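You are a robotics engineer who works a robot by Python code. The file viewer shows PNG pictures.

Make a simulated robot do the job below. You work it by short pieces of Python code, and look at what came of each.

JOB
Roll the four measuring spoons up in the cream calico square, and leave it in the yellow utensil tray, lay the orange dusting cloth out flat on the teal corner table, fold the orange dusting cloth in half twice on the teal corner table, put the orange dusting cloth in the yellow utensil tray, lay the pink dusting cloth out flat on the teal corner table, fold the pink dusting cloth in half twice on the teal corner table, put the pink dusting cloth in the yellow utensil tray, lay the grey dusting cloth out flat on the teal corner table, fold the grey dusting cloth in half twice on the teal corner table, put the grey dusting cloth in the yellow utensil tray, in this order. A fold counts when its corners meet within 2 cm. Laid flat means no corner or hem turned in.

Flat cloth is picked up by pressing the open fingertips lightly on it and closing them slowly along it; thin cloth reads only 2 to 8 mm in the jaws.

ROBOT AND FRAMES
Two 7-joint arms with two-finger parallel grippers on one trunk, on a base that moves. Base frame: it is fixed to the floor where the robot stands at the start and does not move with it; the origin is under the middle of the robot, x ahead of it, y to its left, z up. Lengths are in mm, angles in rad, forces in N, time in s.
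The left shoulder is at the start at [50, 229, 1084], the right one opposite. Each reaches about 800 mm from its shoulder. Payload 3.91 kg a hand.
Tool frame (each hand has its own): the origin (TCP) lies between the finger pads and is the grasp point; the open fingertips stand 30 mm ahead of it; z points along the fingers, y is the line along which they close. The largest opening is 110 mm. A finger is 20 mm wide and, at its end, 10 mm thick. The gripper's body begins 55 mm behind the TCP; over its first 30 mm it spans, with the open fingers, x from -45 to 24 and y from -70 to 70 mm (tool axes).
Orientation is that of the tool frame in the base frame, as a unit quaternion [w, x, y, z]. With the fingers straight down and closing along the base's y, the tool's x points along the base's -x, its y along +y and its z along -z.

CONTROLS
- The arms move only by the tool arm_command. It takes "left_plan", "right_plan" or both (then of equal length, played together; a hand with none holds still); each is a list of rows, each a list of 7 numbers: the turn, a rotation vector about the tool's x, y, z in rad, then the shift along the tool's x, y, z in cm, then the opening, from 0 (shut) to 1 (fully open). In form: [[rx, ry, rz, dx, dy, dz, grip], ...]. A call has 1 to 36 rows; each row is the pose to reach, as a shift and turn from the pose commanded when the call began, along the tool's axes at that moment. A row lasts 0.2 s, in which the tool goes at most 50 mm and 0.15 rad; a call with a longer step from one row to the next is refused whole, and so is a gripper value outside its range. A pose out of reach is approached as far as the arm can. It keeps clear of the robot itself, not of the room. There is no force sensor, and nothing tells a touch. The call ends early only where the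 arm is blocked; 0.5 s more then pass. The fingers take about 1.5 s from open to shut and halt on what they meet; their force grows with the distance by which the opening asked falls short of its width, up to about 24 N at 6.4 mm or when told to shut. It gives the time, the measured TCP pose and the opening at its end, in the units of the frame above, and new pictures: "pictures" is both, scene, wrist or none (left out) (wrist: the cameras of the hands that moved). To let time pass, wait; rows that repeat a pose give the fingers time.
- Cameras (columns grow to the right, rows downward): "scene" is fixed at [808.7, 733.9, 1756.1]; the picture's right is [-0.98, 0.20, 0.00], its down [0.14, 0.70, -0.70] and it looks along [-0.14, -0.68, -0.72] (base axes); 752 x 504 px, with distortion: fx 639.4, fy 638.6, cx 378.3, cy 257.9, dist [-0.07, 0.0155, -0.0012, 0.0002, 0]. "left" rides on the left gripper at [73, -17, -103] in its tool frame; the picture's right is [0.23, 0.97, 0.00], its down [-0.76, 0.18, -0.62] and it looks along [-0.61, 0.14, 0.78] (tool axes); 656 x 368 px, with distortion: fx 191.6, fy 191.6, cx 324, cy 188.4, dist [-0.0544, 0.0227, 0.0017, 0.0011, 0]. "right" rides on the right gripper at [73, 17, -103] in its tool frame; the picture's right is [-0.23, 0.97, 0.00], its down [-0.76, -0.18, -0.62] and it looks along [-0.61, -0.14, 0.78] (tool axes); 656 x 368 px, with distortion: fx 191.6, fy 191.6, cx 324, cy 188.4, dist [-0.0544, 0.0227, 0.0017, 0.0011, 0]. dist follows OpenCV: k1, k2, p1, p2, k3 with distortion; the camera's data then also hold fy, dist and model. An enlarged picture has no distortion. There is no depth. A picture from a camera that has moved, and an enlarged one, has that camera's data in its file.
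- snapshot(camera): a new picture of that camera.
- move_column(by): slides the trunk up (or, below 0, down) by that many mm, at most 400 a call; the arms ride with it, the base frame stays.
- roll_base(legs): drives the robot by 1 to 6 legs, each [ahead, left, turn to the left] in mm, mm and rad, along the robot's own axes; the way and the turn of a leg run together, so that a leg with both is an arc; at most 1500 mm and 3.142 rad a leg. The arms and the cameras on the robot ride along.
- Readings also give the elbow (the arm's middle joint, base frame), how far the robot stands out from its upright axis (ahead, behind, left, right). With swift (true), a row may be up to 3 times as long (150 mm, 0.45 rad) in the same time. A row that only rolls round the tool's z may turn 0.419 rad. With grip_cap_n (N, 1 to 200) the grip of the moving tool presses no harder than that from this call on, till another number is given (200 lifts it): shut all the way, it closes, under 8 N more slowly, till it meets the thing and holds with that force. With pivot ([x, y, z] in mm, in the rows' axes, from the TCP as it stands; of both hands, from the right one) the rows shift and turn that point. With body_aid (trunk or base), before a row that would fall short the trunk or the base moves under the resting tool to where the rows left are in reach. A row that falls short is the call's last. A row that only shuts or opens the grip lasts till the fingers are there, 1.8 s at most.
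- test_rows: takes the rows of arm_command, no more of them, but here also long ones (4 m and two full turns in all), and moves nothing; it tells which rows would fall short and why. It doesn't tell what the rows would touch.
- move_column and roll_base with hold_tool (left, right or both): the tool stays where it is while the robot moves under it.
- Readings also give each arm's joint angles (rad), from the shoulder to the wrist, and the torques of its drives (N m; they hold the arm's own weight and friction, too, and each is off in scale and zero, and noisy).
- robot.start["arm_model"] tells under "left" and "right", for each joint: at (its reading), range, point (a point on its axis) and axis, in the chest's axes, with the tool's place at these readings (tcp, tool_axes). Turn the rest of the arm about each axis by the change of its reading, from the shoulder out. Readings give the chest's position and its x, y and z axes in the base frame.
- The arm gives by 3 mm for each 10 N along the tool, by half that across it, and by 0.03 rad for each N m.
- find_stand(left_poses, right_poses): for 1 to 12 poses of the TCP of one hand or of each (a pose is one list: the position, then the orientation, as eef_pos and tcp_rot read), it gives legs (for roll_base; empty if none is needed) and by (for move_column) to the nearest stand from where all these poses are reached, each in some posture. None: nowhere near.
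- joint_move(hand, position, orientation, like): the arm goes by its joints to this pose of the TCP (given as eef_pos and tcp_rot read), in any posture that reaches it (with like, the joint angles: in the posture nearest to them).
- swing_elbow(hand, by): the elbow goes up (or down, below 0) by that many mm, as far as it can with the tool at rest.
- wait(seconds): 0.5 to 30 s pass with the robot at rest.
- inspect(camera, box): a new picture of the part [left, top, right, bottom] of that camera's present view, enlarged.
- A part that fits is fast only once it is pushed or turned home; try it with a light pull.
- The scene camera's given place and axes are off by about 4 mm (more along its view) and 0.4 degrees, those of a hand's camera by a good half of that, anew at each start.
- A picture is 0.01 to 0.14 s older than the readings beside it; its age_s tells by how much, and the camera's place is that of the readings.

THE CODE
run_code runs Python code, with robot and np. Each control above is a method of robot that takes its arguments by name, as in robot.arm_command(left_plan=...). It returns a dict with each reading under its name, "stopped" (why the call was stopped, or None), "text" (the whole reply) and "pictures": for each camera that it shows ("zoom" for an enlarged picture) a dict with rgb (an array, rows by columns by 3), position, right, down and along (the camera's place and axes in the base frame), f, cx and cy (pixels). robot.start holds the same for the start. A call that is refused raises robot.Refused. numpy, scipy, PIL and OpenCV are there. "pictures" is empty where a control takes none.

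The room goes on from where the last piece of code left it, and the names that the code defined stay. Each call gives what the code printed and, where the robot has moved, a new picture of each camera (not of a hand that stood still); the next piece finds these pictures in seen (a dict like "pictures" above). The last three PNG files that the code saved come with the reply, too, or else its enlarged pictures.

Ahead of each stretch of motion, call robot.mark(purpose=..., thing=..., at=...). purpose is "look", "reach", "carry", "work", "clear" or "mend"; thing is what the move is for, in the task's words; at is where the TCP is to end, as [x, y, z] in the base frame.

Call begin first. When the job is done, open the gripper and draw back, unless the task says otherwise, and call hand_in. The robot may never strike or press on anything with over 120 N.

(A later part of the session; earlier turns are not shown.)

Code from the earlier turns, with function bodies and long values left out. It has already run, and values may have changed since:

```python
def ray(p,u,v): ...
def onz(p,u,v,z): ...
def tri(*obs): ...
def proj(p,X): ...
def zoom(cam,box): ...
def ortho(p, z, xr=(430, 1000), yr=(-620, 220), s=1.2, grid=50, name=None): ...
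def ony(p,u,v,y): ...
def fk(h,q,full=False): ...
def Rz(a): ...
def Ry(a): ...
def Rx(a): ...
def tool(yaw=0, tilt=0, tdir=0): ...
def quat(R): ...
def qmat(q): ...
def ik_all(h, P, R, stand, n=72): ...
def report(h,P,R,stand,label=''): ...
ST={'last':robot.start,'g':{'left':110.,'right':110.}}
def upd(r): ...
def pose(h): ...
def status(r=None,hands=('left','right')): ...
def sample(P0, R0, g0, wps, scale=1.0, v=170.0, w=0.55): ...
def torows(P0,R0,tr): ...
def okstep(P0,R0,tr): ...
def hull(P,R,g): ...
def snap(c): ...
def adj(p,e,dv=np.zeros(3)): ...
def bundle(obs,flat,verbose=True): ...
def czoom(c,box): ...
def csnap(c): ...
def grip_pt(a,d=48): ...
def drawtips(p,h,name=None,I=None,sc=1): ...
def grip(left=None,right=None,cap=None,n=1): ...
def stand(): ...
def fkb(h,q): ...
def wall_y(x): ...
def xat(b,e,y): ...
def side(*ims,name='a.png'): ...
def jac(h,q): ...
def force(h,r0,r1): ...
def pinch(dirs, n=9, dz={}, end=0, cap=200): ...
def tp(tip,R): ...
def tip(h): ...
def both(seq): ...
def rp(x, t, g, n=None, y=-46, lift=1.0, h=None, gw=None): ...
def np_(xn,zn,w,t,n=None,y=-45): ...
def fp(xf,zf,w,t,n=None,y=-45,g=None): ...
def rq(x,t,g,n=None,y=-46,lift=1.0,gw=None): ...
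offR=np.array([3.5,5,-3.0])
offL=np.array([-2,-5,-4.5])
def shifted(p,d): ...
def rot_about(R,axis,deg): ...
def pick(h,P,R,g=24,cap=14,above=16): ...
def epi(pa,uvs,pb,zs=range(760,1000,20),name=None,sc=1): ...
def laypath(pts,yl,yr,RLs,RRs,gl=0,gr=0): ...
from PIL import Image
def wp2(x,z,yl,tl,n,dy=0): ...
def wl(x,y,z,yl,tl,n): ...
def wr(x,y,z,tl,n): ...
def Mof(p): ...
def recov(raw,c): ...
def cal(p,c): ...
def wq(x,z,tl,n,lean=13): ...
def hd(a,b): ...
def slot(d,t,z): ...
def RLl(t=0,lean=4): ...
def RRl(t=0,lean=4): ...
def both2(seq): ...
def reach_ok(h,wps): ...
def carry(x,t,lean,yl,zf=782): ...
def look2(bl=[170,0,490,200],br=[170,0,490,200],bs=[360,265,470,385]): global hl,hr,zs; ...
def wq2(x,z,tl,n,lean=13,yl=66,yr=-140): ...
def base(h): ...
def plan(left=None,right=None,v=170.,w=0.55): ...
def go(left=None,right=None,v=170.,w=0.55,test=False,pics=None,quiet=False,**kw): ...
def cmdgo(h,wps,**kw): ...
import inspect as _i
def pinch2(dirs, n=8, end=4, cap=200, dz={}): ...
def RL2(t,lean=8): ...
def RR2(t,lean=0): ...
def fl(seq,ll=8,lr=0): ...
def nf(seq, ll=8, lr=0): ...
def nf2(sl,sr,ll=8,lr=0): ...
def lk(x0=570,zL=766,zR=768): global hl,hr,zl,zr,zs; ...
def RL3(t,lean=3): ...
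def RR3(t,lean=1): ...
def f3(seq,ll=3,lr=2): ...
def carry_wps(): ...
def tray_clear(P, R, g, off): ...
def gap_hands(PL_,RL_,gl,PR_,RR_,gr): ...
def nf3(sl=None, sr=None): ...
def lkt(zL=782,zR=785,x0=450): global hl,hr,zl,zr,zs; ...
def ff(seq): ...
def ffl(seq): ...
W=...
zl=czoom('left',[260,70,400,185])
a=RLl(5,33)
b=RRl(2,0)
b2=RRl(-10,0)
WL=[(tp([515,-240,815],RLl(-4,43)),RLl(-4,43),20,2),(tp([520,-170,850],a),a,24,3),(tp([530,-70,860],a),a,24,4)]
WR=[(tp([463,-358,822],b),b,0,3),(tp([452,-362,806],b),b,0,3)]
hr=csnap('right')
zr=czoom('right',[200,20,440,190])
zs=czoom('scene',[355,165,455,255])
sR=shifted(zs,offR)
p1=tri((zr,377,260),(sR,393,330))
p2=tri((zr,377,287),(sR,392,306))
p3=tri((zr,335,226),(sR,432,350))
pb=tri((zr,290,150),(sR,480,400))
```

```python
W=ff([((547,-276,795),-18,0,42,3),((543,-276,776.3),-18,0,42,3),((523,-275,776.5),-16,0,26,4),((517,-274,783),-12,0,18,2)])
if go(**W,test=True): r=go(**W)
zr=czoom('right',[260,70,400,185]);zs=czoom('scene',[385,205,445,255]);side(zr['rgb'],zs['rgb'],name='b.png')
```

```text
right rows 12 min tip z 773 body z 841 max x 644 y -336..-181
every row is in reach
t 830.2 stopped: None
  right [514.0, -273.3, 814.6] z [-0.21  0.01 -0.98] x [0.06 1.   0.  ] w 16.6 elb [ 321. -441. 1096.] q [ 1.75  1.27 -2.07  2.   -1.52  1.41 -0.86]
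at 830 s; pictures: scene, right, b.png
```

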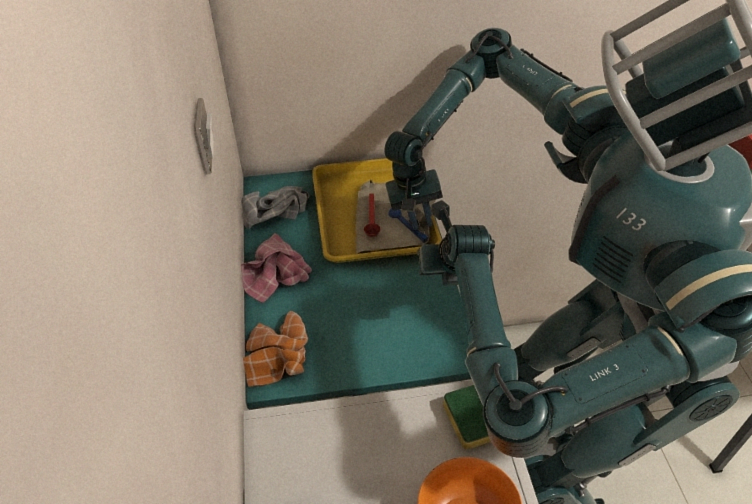

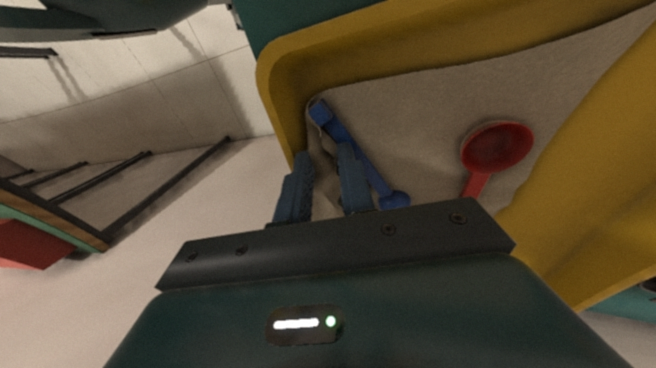

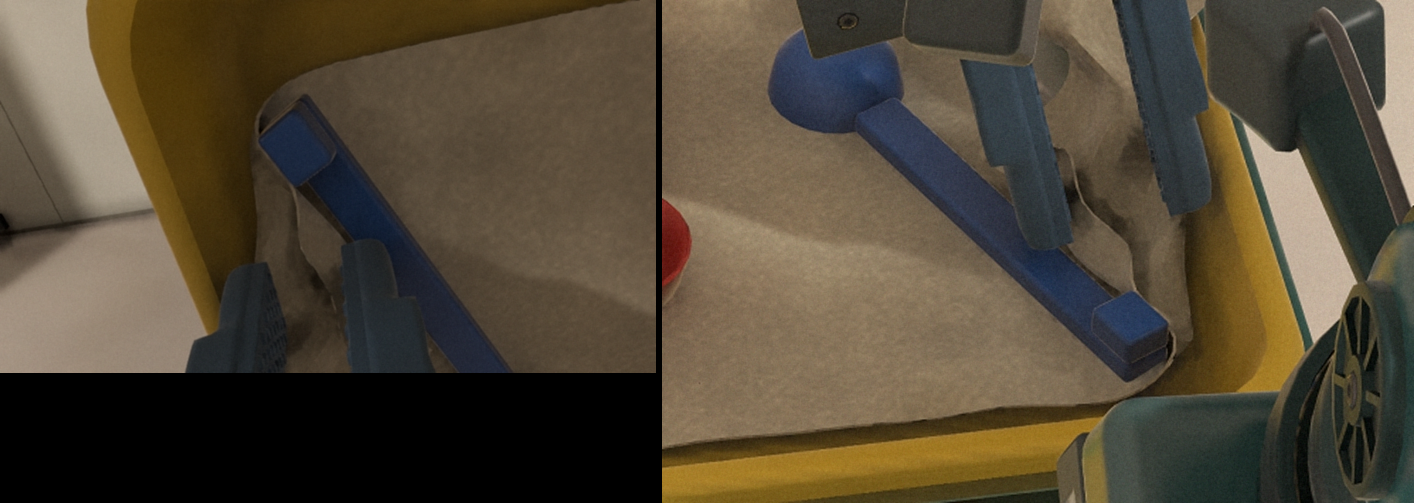

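```python
status()
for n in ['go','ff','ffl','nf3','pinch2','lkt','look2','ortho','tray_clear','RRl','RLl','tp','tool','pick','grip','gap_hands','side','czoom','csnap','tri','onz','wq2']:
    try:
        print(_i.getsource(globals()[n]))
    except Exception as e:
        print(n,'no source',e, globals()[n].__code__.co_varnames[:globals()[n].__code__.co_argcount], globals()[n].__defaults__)
```

```text
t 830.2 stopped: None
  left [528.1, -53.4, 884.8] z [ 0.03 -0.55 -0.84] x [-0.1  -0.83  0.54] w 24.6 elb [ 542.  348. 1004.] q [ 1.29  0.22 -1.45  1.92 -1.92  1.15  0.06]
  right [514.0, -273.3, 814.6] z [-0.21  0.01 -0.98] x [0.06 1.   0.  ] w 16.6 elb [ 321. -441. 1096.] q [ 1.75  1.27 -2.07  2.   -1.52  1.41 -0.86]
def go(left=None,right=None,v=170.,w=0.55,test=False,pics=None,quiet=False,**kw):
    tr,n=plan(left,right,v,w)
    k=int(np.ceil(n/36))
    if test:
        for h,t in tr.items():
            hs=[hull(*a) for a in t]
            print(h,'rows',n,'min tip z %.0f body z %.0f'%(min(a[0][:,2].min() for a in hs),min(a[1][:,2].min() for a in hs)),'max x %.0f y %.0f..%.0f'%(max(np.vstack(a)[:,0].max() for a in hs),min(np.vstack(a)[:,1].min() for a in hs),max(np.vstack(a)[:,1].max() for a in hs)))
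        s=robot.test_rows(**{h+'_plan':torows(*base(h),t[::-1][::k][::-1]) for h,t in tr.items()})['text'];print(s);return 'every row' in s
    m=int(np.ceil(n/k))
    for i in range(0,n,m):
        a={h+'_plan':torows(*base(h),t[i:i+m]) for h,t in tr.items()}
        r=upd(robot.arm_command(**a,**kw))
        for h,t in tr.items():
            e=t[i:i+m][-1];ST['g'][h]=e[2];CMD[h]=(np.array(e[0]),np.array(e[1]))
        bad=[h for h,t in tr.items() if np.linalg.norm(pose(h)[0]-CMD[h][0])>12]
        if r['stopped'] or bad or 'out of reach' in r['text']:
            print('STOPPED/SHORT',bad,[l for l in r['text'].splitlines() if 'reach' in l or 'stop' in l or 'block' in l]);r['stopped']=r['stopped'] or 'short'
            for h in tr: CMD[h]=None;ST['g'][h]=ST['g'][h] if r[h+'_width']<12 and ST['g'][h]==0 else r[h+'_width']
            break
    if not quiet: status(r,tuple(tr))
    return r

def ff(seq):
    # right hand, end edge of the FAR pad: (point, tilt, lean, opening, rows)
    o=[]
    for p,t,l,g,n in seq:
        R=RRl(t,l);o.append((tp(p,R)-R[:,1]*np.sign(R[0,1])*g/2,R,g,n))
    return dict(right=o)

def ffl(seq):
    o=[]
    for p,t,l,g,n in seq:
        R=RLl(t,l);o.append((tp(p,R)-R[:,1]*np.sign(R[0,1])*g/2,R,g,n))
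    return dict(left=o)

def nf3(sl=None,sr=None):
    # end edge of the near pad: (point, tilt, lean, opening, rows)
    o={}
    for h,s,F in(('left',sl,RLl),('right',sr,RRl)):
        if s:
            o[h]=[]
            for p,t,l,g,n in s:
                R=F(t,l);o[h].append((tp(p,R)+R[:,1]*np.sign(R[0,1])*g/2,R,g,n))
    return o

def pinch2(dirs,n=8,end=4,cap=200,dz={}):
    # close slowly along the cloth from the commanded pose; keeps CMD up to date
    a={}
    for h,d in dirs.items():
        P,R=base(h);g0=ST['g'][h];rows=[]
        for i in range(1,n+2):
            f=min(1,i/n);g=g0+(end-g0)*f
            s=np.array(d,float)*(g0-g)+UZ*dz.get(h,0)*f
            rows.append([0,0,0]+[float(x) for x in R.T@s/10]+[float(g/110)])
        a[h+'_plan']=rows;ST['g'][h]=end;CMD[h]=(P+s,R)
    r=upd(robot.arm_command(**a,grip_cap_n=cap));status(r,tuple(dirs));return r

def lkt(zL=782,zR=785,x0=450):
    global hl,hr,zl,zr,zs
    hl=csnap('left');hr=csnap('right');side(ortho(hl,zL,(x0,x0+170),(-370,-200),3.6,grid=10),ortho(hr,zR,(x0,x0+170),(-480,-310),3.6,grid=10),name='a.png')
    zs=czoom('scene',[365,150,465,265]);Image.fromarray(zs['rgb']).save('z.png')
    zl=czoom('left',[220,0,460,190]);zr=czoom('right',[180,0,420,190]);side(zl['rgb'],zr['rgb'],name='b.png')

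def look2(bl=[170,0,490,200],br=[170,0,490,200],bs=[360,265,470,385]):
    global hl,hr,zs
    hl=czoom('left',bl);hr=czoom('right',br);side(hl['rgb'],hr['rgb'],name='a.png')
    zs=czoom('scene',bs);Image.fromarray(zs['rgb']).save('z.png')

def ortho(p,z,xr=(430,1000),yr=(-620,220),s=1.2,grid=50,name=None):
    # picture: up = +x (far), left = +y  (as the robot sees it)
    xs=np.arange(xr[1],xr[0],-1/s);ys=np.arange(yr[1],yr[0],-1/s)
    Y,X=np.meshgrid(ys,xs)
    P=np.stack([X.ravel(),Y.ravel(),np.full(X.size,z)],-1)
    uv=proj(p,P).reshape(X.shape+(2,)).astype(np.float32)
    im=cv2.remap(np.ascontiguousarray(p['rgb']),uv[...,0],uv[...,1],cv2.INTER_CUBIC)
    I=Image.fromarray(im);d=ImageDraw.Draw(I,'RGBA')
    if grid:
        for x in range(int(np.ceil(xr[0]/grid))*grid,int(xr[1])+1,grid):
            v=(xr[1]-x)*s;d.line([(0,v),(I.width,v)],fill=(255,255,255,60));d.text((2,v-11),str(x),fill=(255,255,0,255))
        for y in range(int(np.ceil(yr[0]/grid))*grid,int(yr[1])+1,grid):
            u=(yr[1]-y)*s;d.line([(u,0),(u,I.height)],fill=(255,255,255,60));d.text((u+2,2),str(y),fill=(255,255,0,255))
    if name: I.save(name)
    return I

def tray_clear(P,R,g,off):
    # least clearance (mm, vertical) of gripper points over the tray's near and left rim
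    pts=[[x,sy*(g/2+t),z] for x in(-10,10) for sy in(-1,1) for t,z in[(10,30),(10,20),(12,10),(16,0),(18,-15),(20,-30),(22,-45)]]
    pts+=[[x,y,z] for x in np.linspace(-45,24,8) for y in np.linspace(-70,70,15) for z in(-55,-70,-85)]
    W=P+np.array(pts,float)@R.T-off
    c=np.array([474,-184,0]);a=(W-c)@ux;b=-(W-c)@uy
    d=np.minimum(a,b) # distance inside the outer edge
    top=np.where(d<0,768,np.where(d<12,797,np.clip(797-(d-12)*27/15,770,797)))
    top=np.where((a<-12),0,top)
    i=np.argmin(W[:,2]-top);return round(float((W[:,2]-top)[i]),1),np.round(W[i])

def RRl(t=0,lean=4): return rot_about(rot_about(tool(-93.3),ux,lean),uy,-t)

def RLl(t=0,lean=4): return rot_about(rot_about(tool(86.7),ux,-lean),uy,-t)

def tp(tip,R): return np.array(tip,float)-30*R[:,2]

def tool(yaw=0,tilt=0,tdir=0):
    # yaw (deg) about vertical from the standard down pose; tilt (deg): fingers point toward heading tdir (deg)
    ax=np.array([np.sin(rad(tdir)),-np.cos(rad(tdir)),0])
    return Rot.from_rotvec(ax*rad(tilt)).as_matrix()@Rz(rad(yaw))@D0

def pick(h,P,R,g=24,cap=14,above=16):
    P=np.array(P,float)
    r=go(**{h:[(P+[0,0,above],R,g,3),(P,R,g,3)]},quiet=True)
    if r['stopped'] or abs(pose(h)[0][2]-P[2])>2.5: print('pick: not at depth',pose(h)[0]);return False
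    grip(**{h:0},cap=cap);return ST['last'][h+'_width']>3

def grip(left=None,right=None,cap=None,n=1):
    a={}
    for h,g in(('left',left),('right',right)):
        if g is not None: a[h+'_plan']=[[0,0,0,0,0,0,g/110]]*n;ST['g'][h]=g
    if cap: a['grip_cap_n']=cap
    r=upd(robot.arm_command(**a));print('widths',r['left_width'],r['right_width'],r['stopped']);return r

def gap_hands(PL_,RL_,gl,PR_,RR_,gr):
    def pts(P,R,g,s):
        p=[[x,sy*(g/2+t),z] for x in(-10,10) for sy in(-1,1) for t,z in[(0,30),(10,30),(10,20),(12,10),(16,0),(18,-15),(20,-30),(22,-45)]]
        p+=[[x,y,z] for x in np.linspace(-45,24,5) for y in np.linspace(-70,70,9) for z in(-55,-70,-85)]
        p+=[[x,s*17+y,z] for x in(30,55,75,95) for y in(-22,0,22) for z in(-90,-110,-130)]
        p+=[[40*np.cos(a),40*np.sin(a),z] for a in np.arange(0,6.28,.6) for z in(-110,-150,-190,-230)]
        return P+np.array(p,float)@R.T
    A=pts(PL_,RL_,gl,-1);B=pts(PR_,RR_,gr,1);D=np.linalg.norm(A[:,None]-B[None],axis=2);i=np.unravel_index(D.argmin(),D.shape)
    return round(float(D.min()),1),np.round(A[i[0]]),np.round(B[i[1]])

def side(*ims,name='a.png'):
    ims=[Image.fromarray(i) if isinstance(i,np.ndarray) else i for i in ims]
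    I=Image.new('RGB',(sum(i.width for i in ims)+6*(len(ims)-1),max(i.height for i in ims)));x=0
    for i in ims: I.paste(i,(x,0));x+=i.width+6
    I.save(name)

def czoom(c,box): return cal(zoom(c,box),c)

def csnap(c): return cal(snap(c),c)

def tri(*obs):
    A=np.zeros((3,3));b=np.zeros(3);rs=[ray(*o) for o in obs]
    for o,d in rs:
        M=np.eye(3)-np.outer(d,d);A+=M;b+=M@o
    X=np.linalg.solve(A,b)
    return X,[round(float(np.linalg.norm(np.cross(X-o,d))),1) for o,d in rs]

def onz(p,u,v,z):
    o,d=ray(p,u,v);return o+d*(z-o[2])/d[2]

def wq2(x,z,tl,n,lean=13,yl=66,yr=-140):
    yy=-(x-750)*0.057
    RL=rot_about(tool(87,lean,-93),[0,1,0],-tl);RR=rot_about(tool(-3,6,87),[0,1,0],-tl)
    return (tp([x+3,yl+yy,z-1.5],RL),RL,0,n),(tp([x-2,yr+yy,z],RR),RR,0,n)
at 830 s; pictures: none, as the robot has not moved
```

```python
lkt()
```

```text
at 831 s; pictures: a.png, z.png, b.png
```

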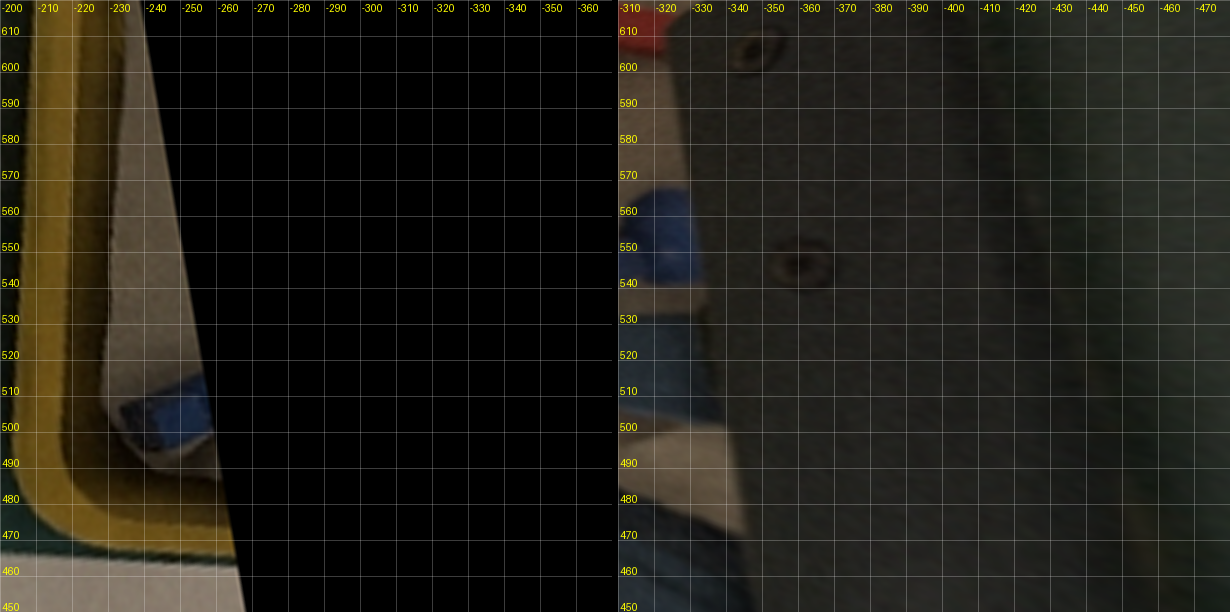

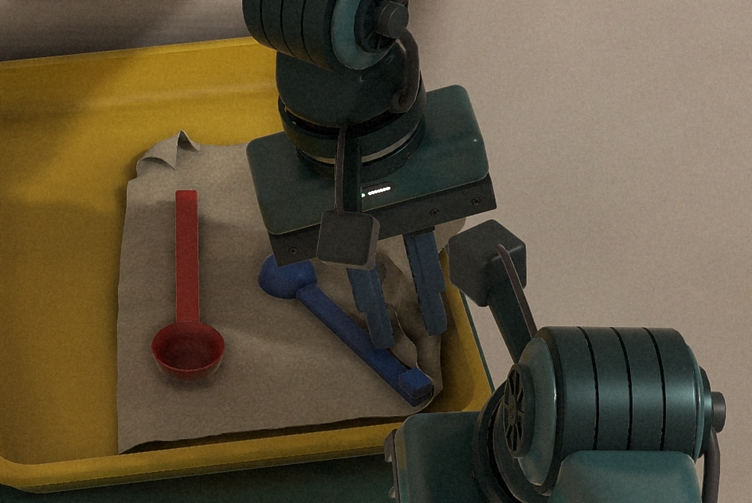

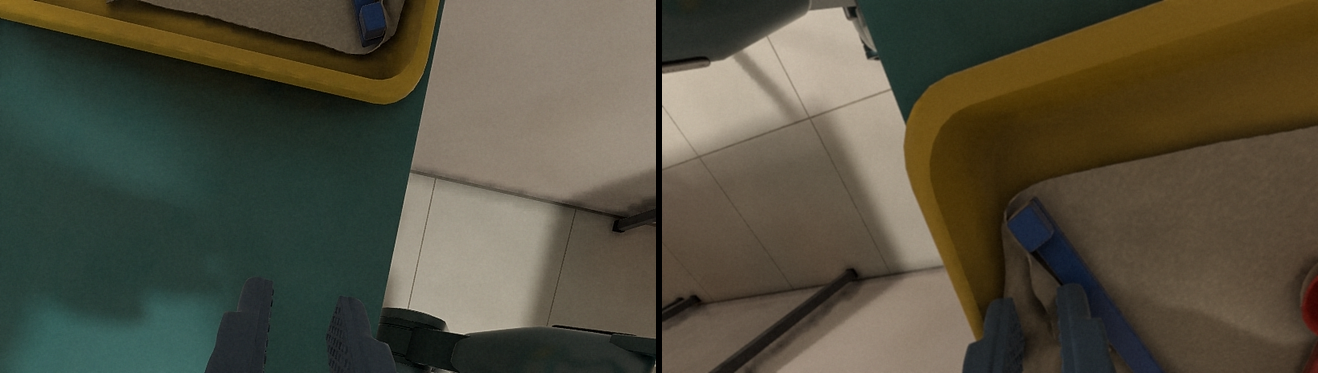

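```python
zr=czoom('right',[270,90,390,230]);zs=czoom('scene',[405,185,445,245]);side(zr['rgb'],zs['rgb'],name='a.png')
hr=csnap('right');Image.fromarray(hr['rgb']).resize((1312,736),Image.LANCZOS).save('b.png')
```

```text
at 831 s; pictures: a.png, b.png
```

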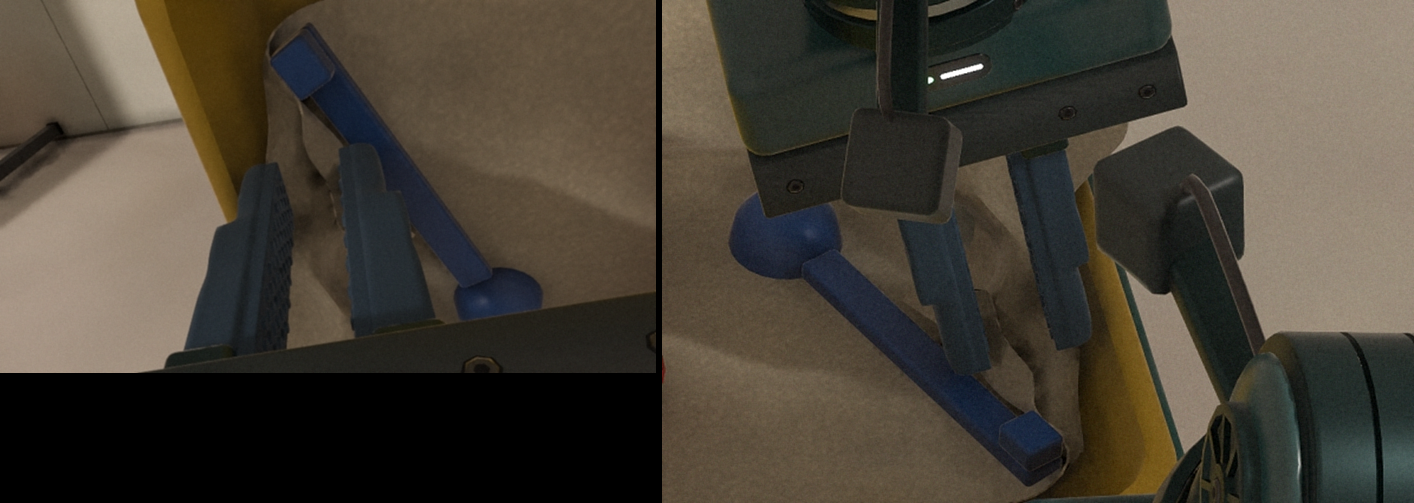

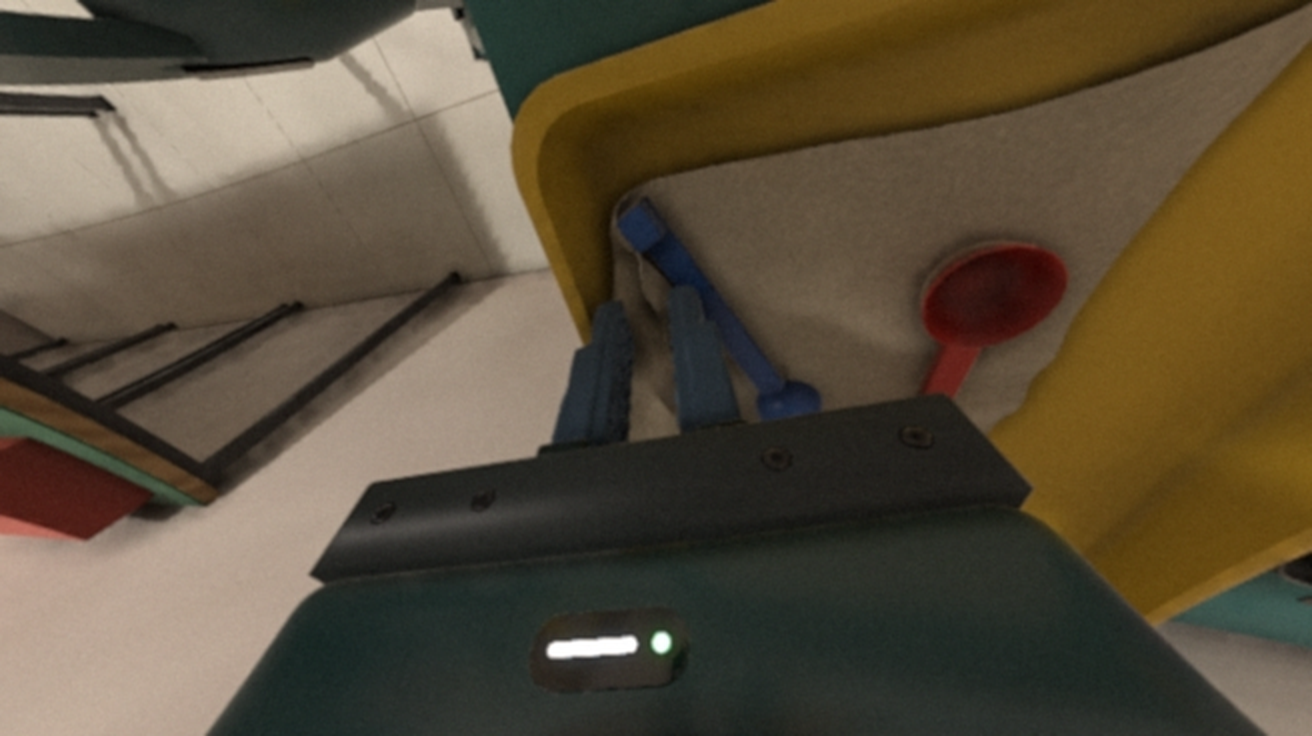

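```python
robot.mark(purpose='mend',thing='cream calico square',at=[514,-274,814])
r=go(**ff([((512,-274,785),-12,0,6,4)]),grip_cap_n=200,quiet=True)
r=grip(right=0,cap=5)
status()
zr=czoom('right',[270,90,390,230]);zs=czoom('scene',[405,185,445,245]);side(zr['rgb'],zs['rgb'],name='a.png')
```

```text
widths 24.6 1.6 None
t 833.6 stopped: None
  left [528.0, -53.4, 884.9] z [ 0.03 -0.55 -0.84] x [-0.1  -0.83  0.54] w 24.6 elb [ 542.  348. 1004.] q [ 1.29  0.22 -1.45  1.92 -1.92  1.15  0.06]
  right [515.0, -273.4, 815.5] z [-0.21  0.01 -0.98] x [0.06 1.   0.  ] w 1.6 elb [ 322. -441. 1096.] q [ 1.75  1.27 -2.07  2.   -1.51  1.41 -0.86]
at 834 s; pictures: scene, right, a.png
```

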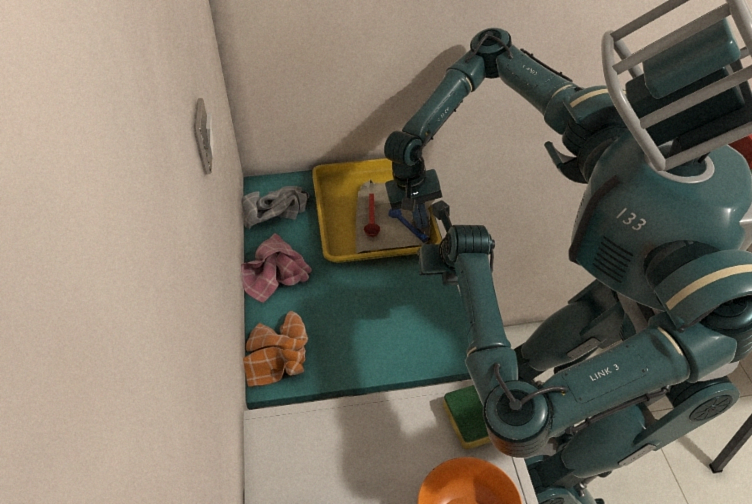

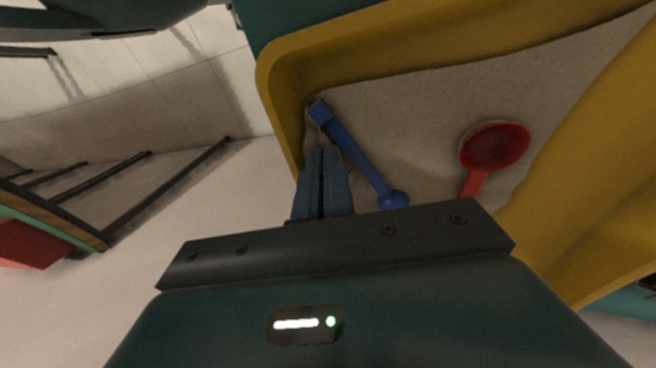

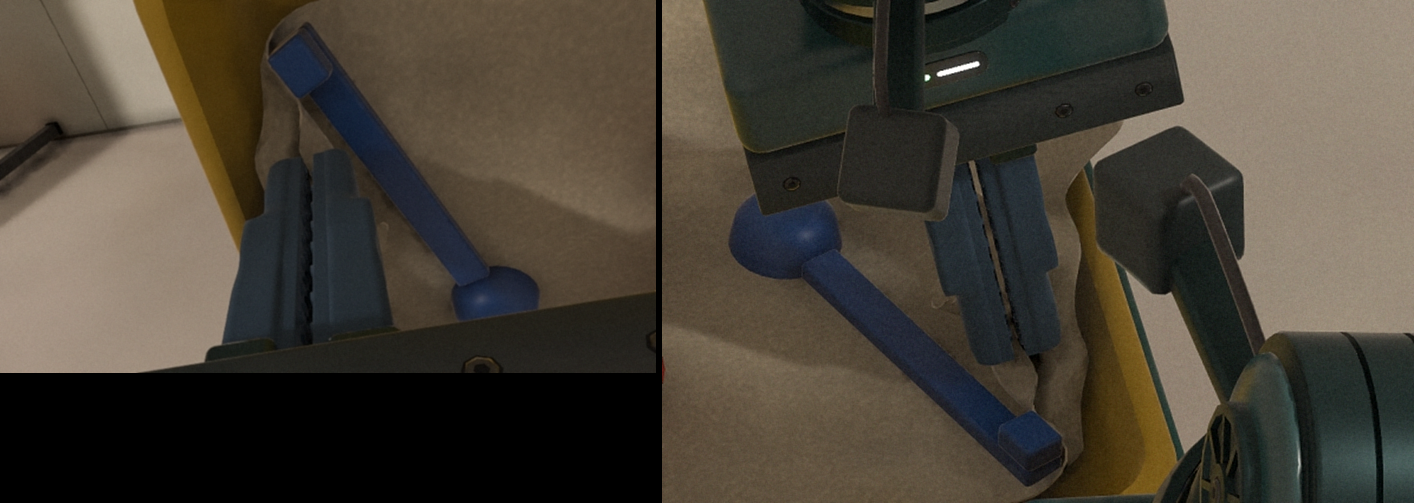

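```python
robot.mark(purpose='mend',thing='cream calico square',at=[497,-252,838])
r=go(**ff([((508,-268,797),-12,0,0,2),((498,-256,808),-10,0,0,3)]),quiet=True)
status()
zr=czoom('right',[250,70,410,230]);zs=czoom('scene',[400,180,450,250]);side(zr['rgb'],zs['rgb'],name='a.png')
```

```text
t 835.4 stopped: None
  left [528.0, -53.4, 884.9] z [ 0.03 -0.55 -0.84] x [-0.1  -0.83  0.54] w 24.6 elb [ 542.  348. 1004.] q [ 1.29  0.22 -1.45  1.92 -1.92  1.15  0.06]
  right [503.3, -255.9, 837.7] z [-0.18  0.01 -0.98] x [ 0.06  1.   -0.  ] w 1.6 elb [ 314. -443. 1099.] q [ 1.79  1.3  -2.04  2.1  -1.52  1.45 -0.78]
at 836 s; pictures: scene, right, a.png
```

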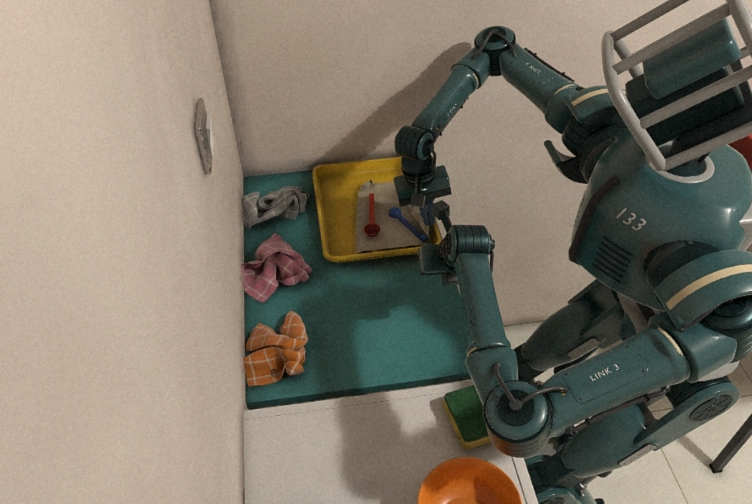

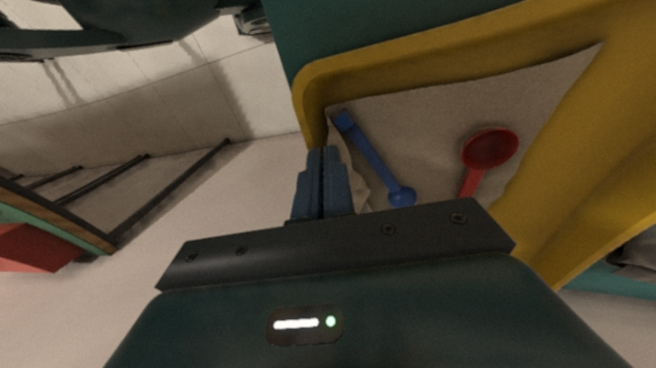

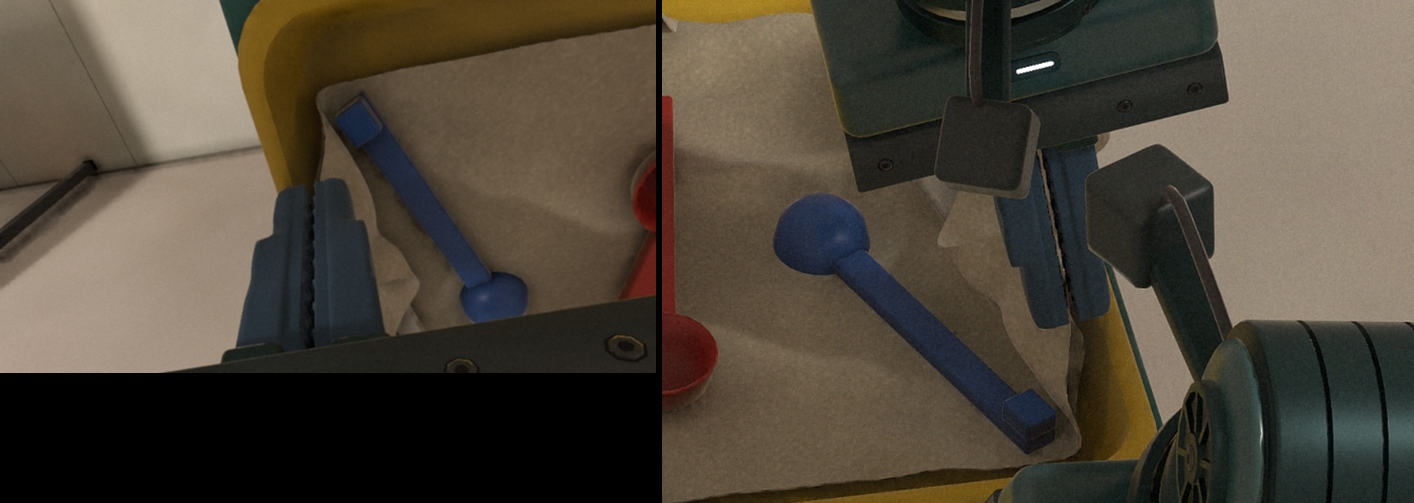

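```python
zr=czoom('right',[290,90,400,230]);zs=czoom('scene',[408,195,443,245]);side(zr['rgb'],zs['rgb'],name='a.png')
print(zr['rgb'].shape,zs['rgb'].shape)
hl=csnap('left');Image.fromarray(hl['rgb']).resize((1312,736),Image.LANCZOS).save('b.png')
```

```text
(373, 656, 3) (503, 752, 3)
at 840 s; pictures: a.png, b.png
```

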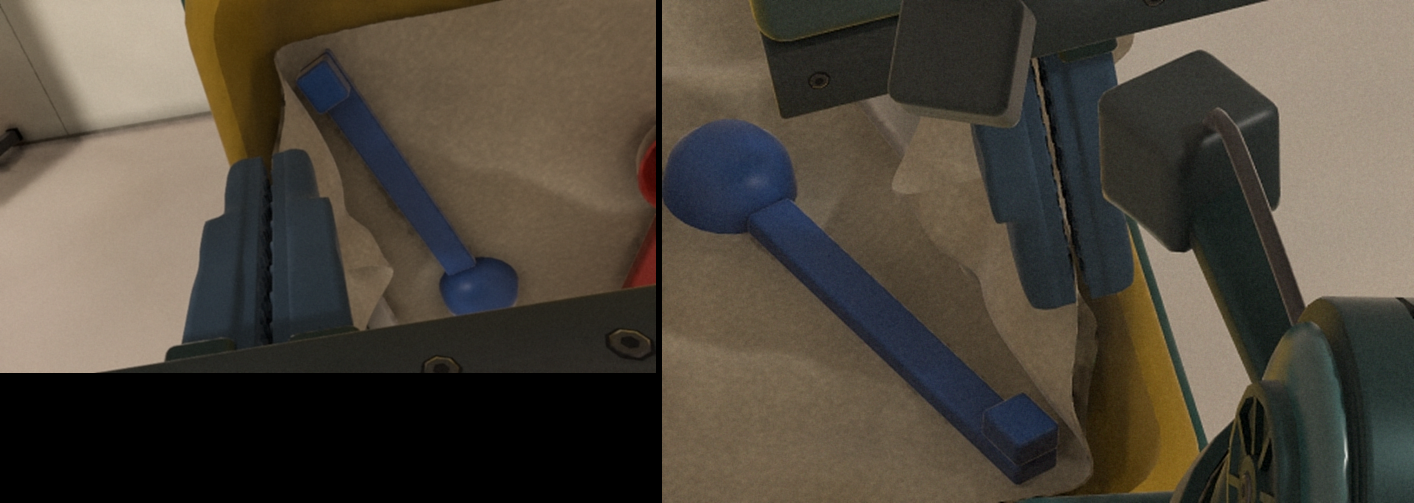

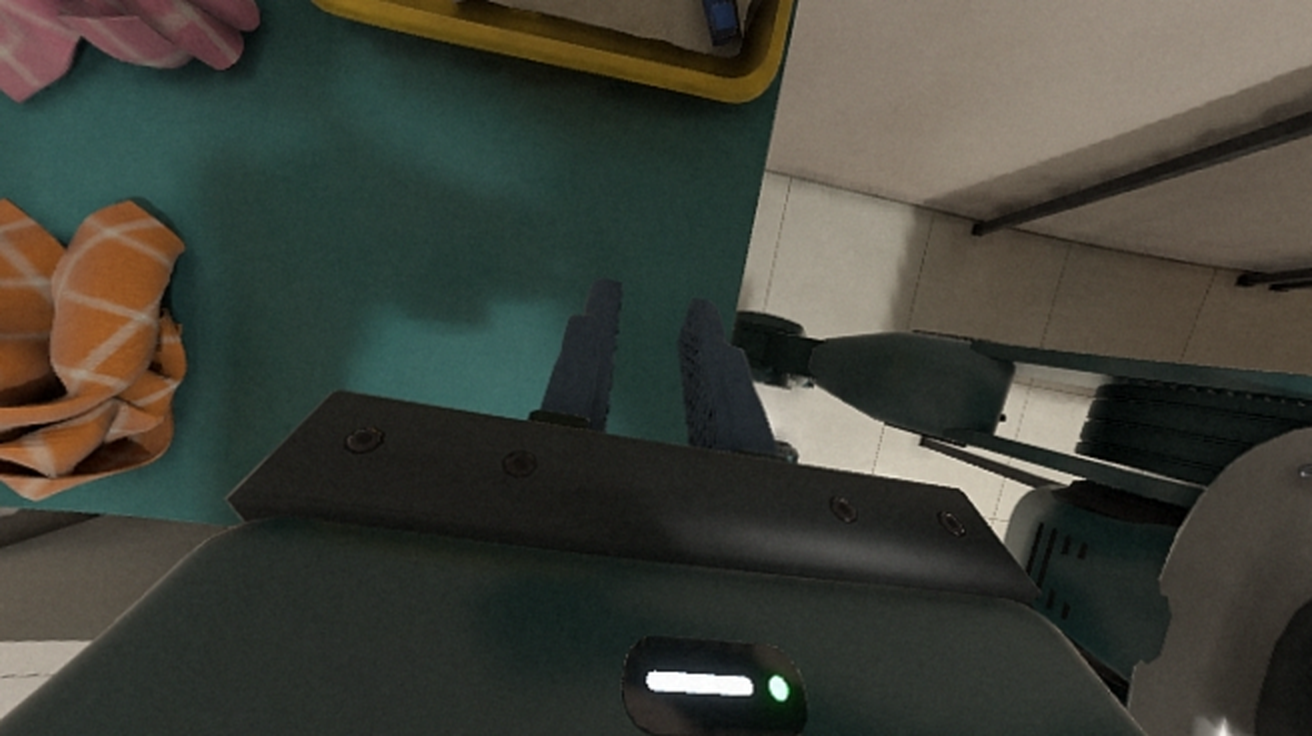

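```python
zrS=shifted(zr,np.zeros(3));zsS=shifted(zs,offR)
print('corner',tri((zr,392,269),(zsS,231,188)))
print('bend',tri((zr,345,212),(zsS,316,277)))
print('base',tri((zr,276,58),(zsS,428,468)))
print('blue foot',tri((zr,322,84),(zsS,358,419)))
print('blue dome',tri((zr,479,287),(zsS,68,176)))
```

```text
corner (array([ 522.53925817, -310.91083705,  785.98583368]), [0.6, 0.6])
bend (array([ 507.45224845, -290.34914184,  773.91481561]), [0.6, 0.6])
base (array([ 496.93171953, -229.2961405 ,  769.92452639]), [0.1, 0.1])
blue foot (array([ 511.41164627, -237.51205166,  779.91136041]), [0.3, 0.3])
blue dome (array([ 554.41588089, -334.57265634,  774.94827361]), [0.5, 0.5])
at 840 s; pictures: none, as the robot has not moved
```

```python
print([ (np.round(j['range'],2)) for j in robot.start['arm_model']['right']['joints']] if 'joints' in robot.start['arm_model']['right'] else robot.start['arm_model']['right'].keys())
W=ff([((506,-260,803),-12,0,0,2),((514,-261,802),-14,0,18,3),((530,-290,812),-20,0,20,4),((537,-311,803),-22,0,20,3)])
ok=go(**W,test=True)
W2=ff([((535,-311,779),-22,0,20,3)]);go(**W2,test=True)
```

```text
dict_keys(['at', 'range', 'point', 'axis', 'slides', 'tcp', 'tool_axes'])
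right rows 12 min tip z 799 body z 859 max x 654 y -363..-165
every row is in reach
right rows 3 min tip z 775 body z 835 max x 652 y -363..-180
every row is in reach
at 843 s; pictures: scene
```

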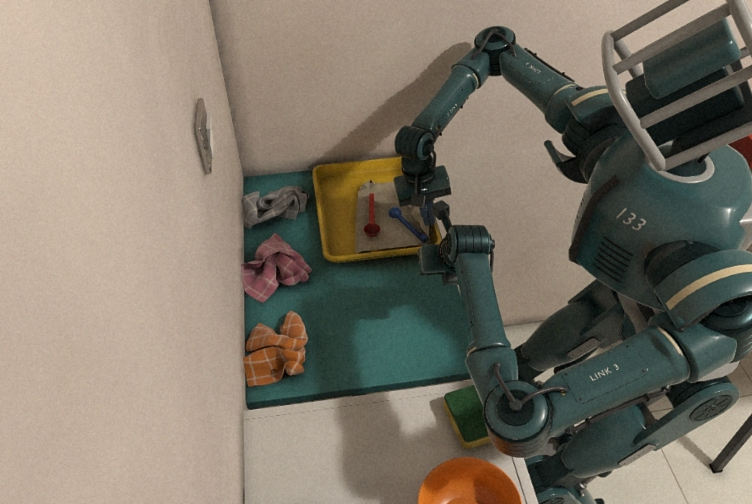

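```python
robot.mark(purpose='mend',thing='cream calico square',at=[539,-311,834])
r=go(**W,grip_cap_n=200)
zr=czoom('right',[270,80,400,230]);zs=czoom('scene',[400,185,445,245]);side(zr['rgb'],zs['rgb'],name='a.png')
```

```text
t 846.1 stopped: None
  right [538.7, -310.3, 834.6] z [-0.37  0.02 -0.93] x [0.06 1.   0.  ] w 19.8 elb [ 348. -431. 1103.] q [ 1.77  1.18 -2.06  1.73 -1.35  1.59 -1.05]
at 846 s; pictures: scene, right, a.png
```

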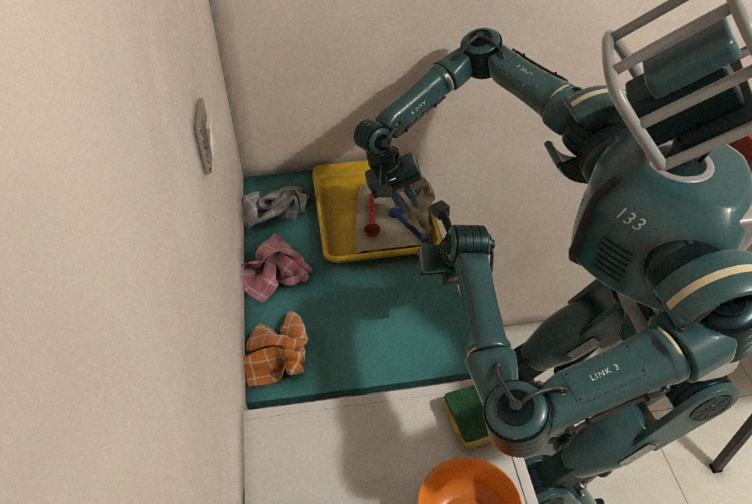

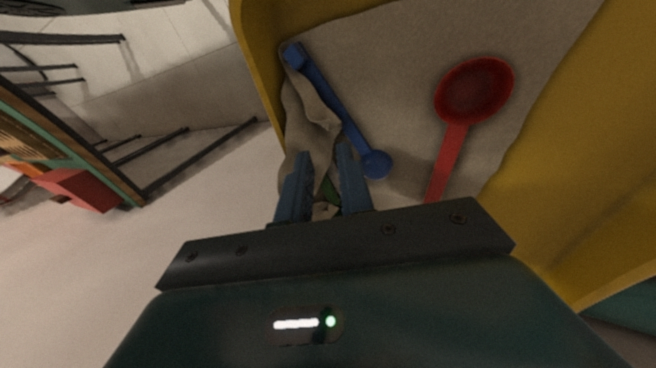

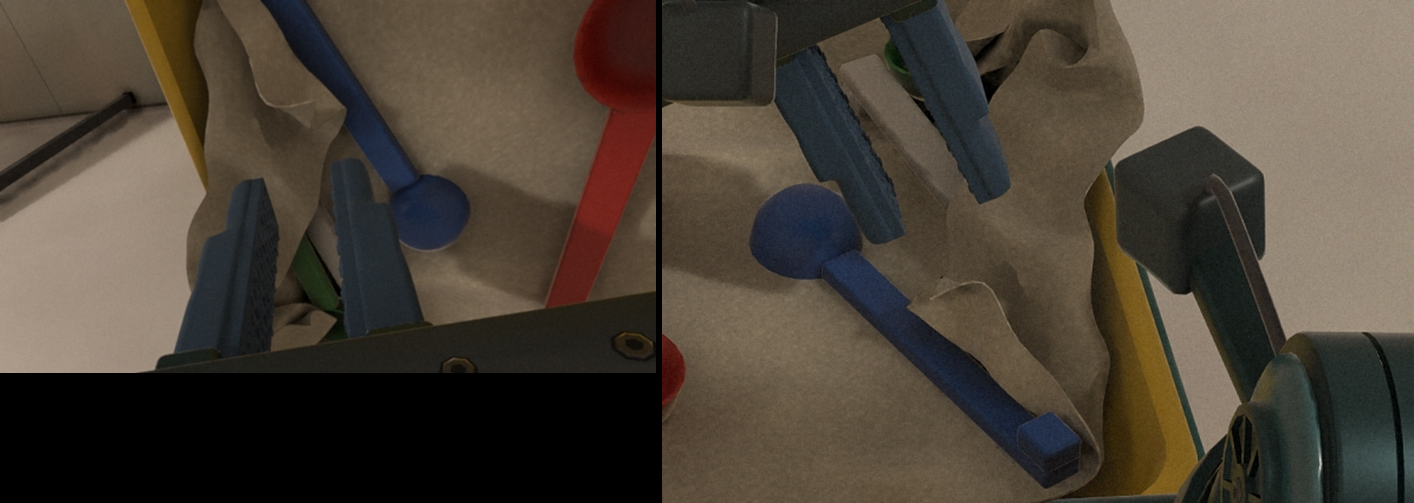

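```python
zsS=shifted(zs,offR)
print('apex',tri((zr,268,105),(zsS,318,284)))
print('bend',tri((zr,313,102),(zsS,268,298)))
print('corner',tri((zr,347,108),(zsS,245,305)))
print('mid',tri((zr,248,57),(zsS,352,335)))
zr2=czoom('right',[280,85,360,165]);zs2=czoom('scene',[405,208,440,243]);side(zr2['rgb'],zs2['rgb'],name='a.png')
```

```text
apex (array([ 519.12732888, -280.07963398,  797.1512076 ]), [0.7, 0.7])
bend (array([ 531.70352546, -283.28957252,  791.57284653]), [0.8, 0.8])
corner (array([ 537.12117828, -290.4863992 ,  782.5557053 ]), [0.6, 0.6])
mid (array([ 512.77941639, -267.09057226,  789.17162845]), [0.6, 0.6])
at 846 s; pictures: a.png
```

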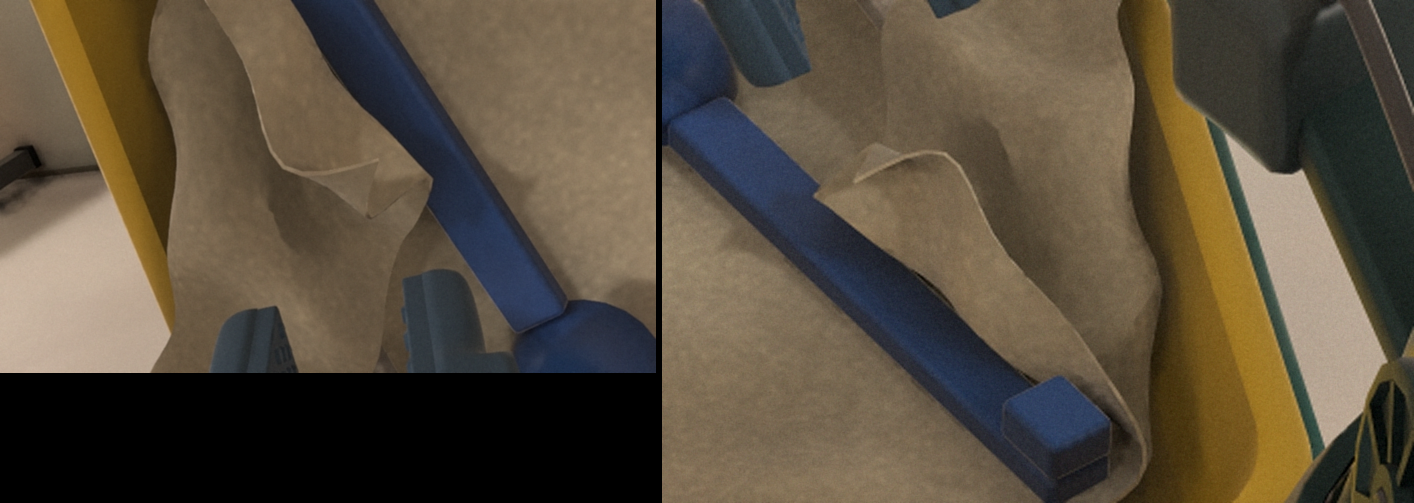

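```python
def RY(yaw,t=0,tdir=None):
    # right hand at a yaw, fingers tilted by t toward the far pad's side
    R=tool(yaw);c=R[:,1]*np.sign(R[0,1]); 
    return tool(yaw,t,np.degrees(np.arctan2(c[1],c[0])))
R1=RY(-62,-10);print(np.round(R1,2))
c=np.array([521.5,-277.5,788.5])
Wp=[(tp(c+[2,-4,19],R1),R1,20,4),(tp(c,R1),R1,20,4)]
print(gap_hands(*pose('left'),24,Wp[1][0],R1,20))
go(right=Wp,test=True)
```

```text
[[-0.47  0.87 -0.15]
 [ 0.88  0.46 -0.08]
 [ 0.   -0.17 -0.98]]
(93.8, array([540., -79., 866.]), array([ 529., -166.,  900.]))
right rows 12 min tip z 785 body z 860 max x 649 y -354..-165
every row is in reach
at 846 s; pictures: scene
```

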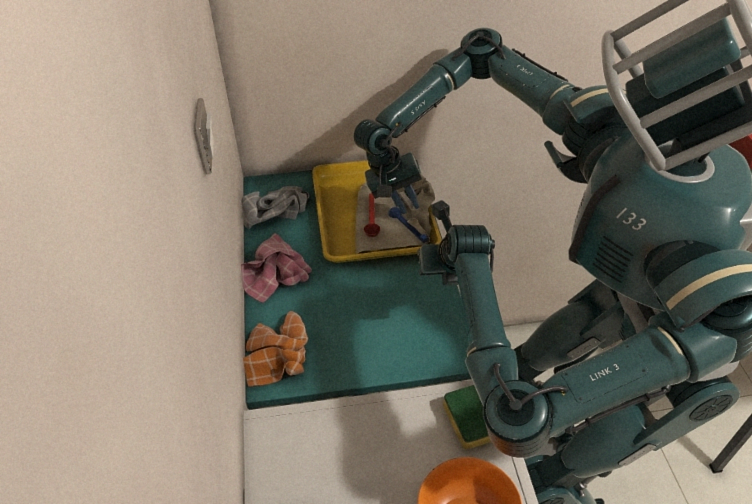

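```python
robot.mark(purpose='mend',thing='cream calico square',at=list(np.round(Wp[1][0])))
r=go(right=Wp)
zr=czoom('right',[270,90,390,210]);zs=czoom('scene',[400,195,445,245]);side(zr['rgb'],zs['rgb'],name='a.png')
```

```text
t 848.8 stopped: None
  right [526.0, -274.8, 818.5] z [-0.15 -0.08 -0.98] x [-0.47  0.88 -0.  ] w 19.8 elb [ 332. -437. 1100.] q [ 1.77  1.23 -2.08  2.02 -1.61  1.43 -1.32]
at 849 s; pictures: scene, right, a.png
```

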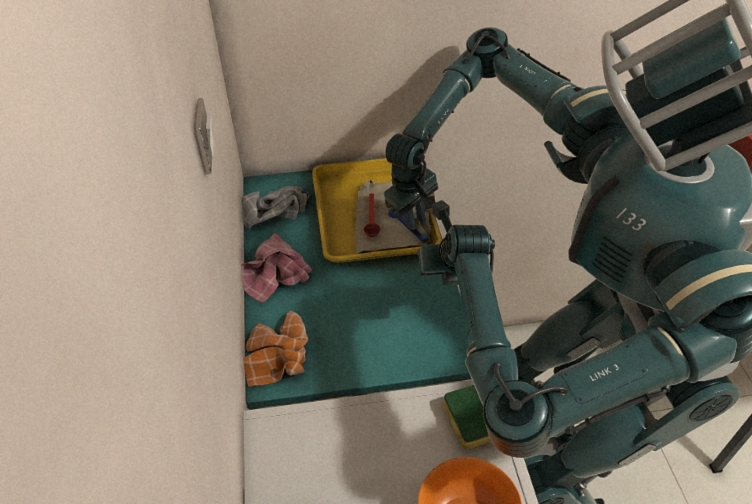

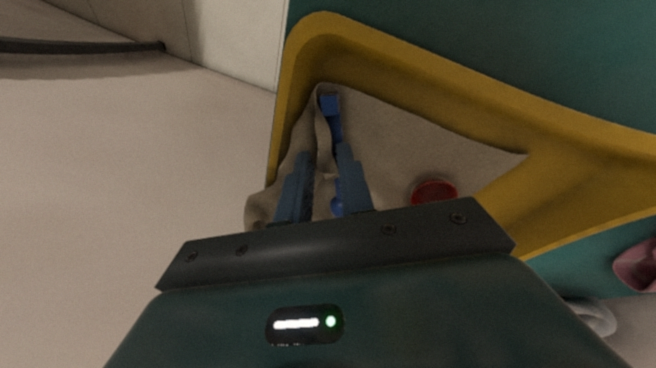

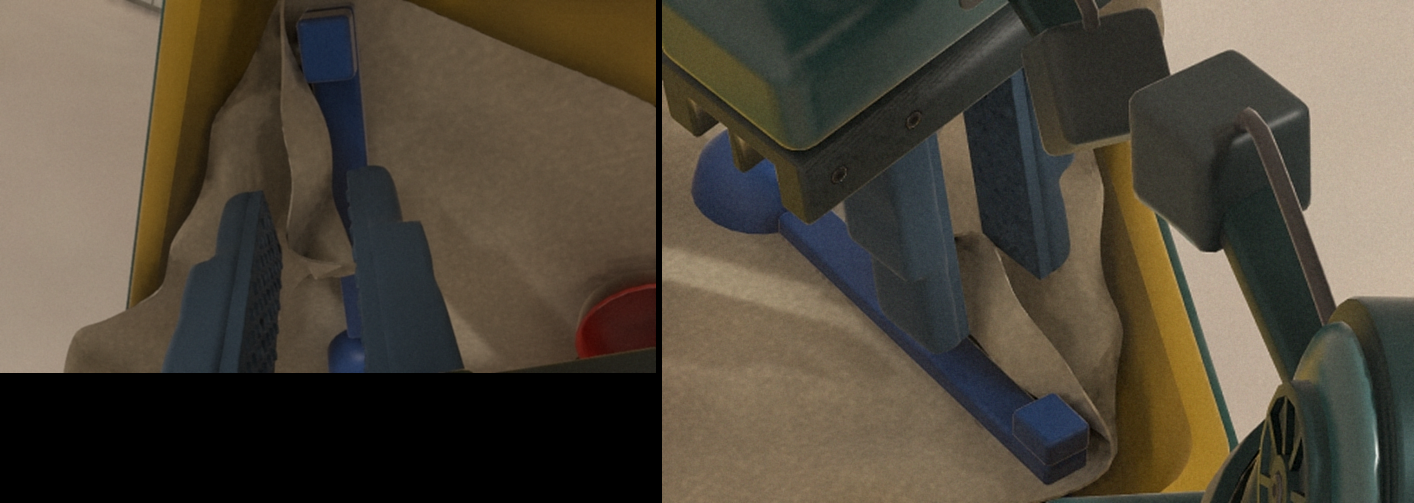

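```python
c2=c+[-1,-2.5,0]
r=go(right=[(tp(c2,R1),R1,5,3)],grip_cap_n=200,quiet=True)
r=grip(right=0,cap=5)
Ra=RY(-85,-8);Rb=tool(-115,4,180);Rc=tool(-140,8,180)
Wp=[(tp([508,-270,808],Ra),Ra,0,3),(tp([484,-252,817],Rb),Rb,0,4),(tp([460,-240,808],Rc),Rc,0,4)]
print([gap_hands(*pose('left'),24,w[0],w[1],0)[0] for w in Wp])
if ST['last']['right_width']>1 and go(right=Wp,test=True):
    robot.mark(purpose='mend',thing='cream calico square',at=list(np.round(Wp[-1][0])))
    r=go(right=Wp)
zr=czoom('right',[200,60,440,260]);zs=czoom('scene',[385,170,465,260]);side(zr['rgb'],zs['rgb'],name='a.png')
```

```text
widths 24.6 1.8 None
[100.2, 88.5, 106.7]
right rows 14 min tip z 790 body z 864 max x 625 y -342..-148
every row is in reach
t 855.4 stopped: None
  right [463.9, -238.9, 837.5] z [-0.14  0.   -0.99] x [ 0.76  0.64 -0.11] w 1.8 elb [ 288. -450. 1094.] q [ 1.81  1.38 -2.06  2.29 -1.6   1.44  0.15]
at 855 s; pictures: scene, right, a.png
```

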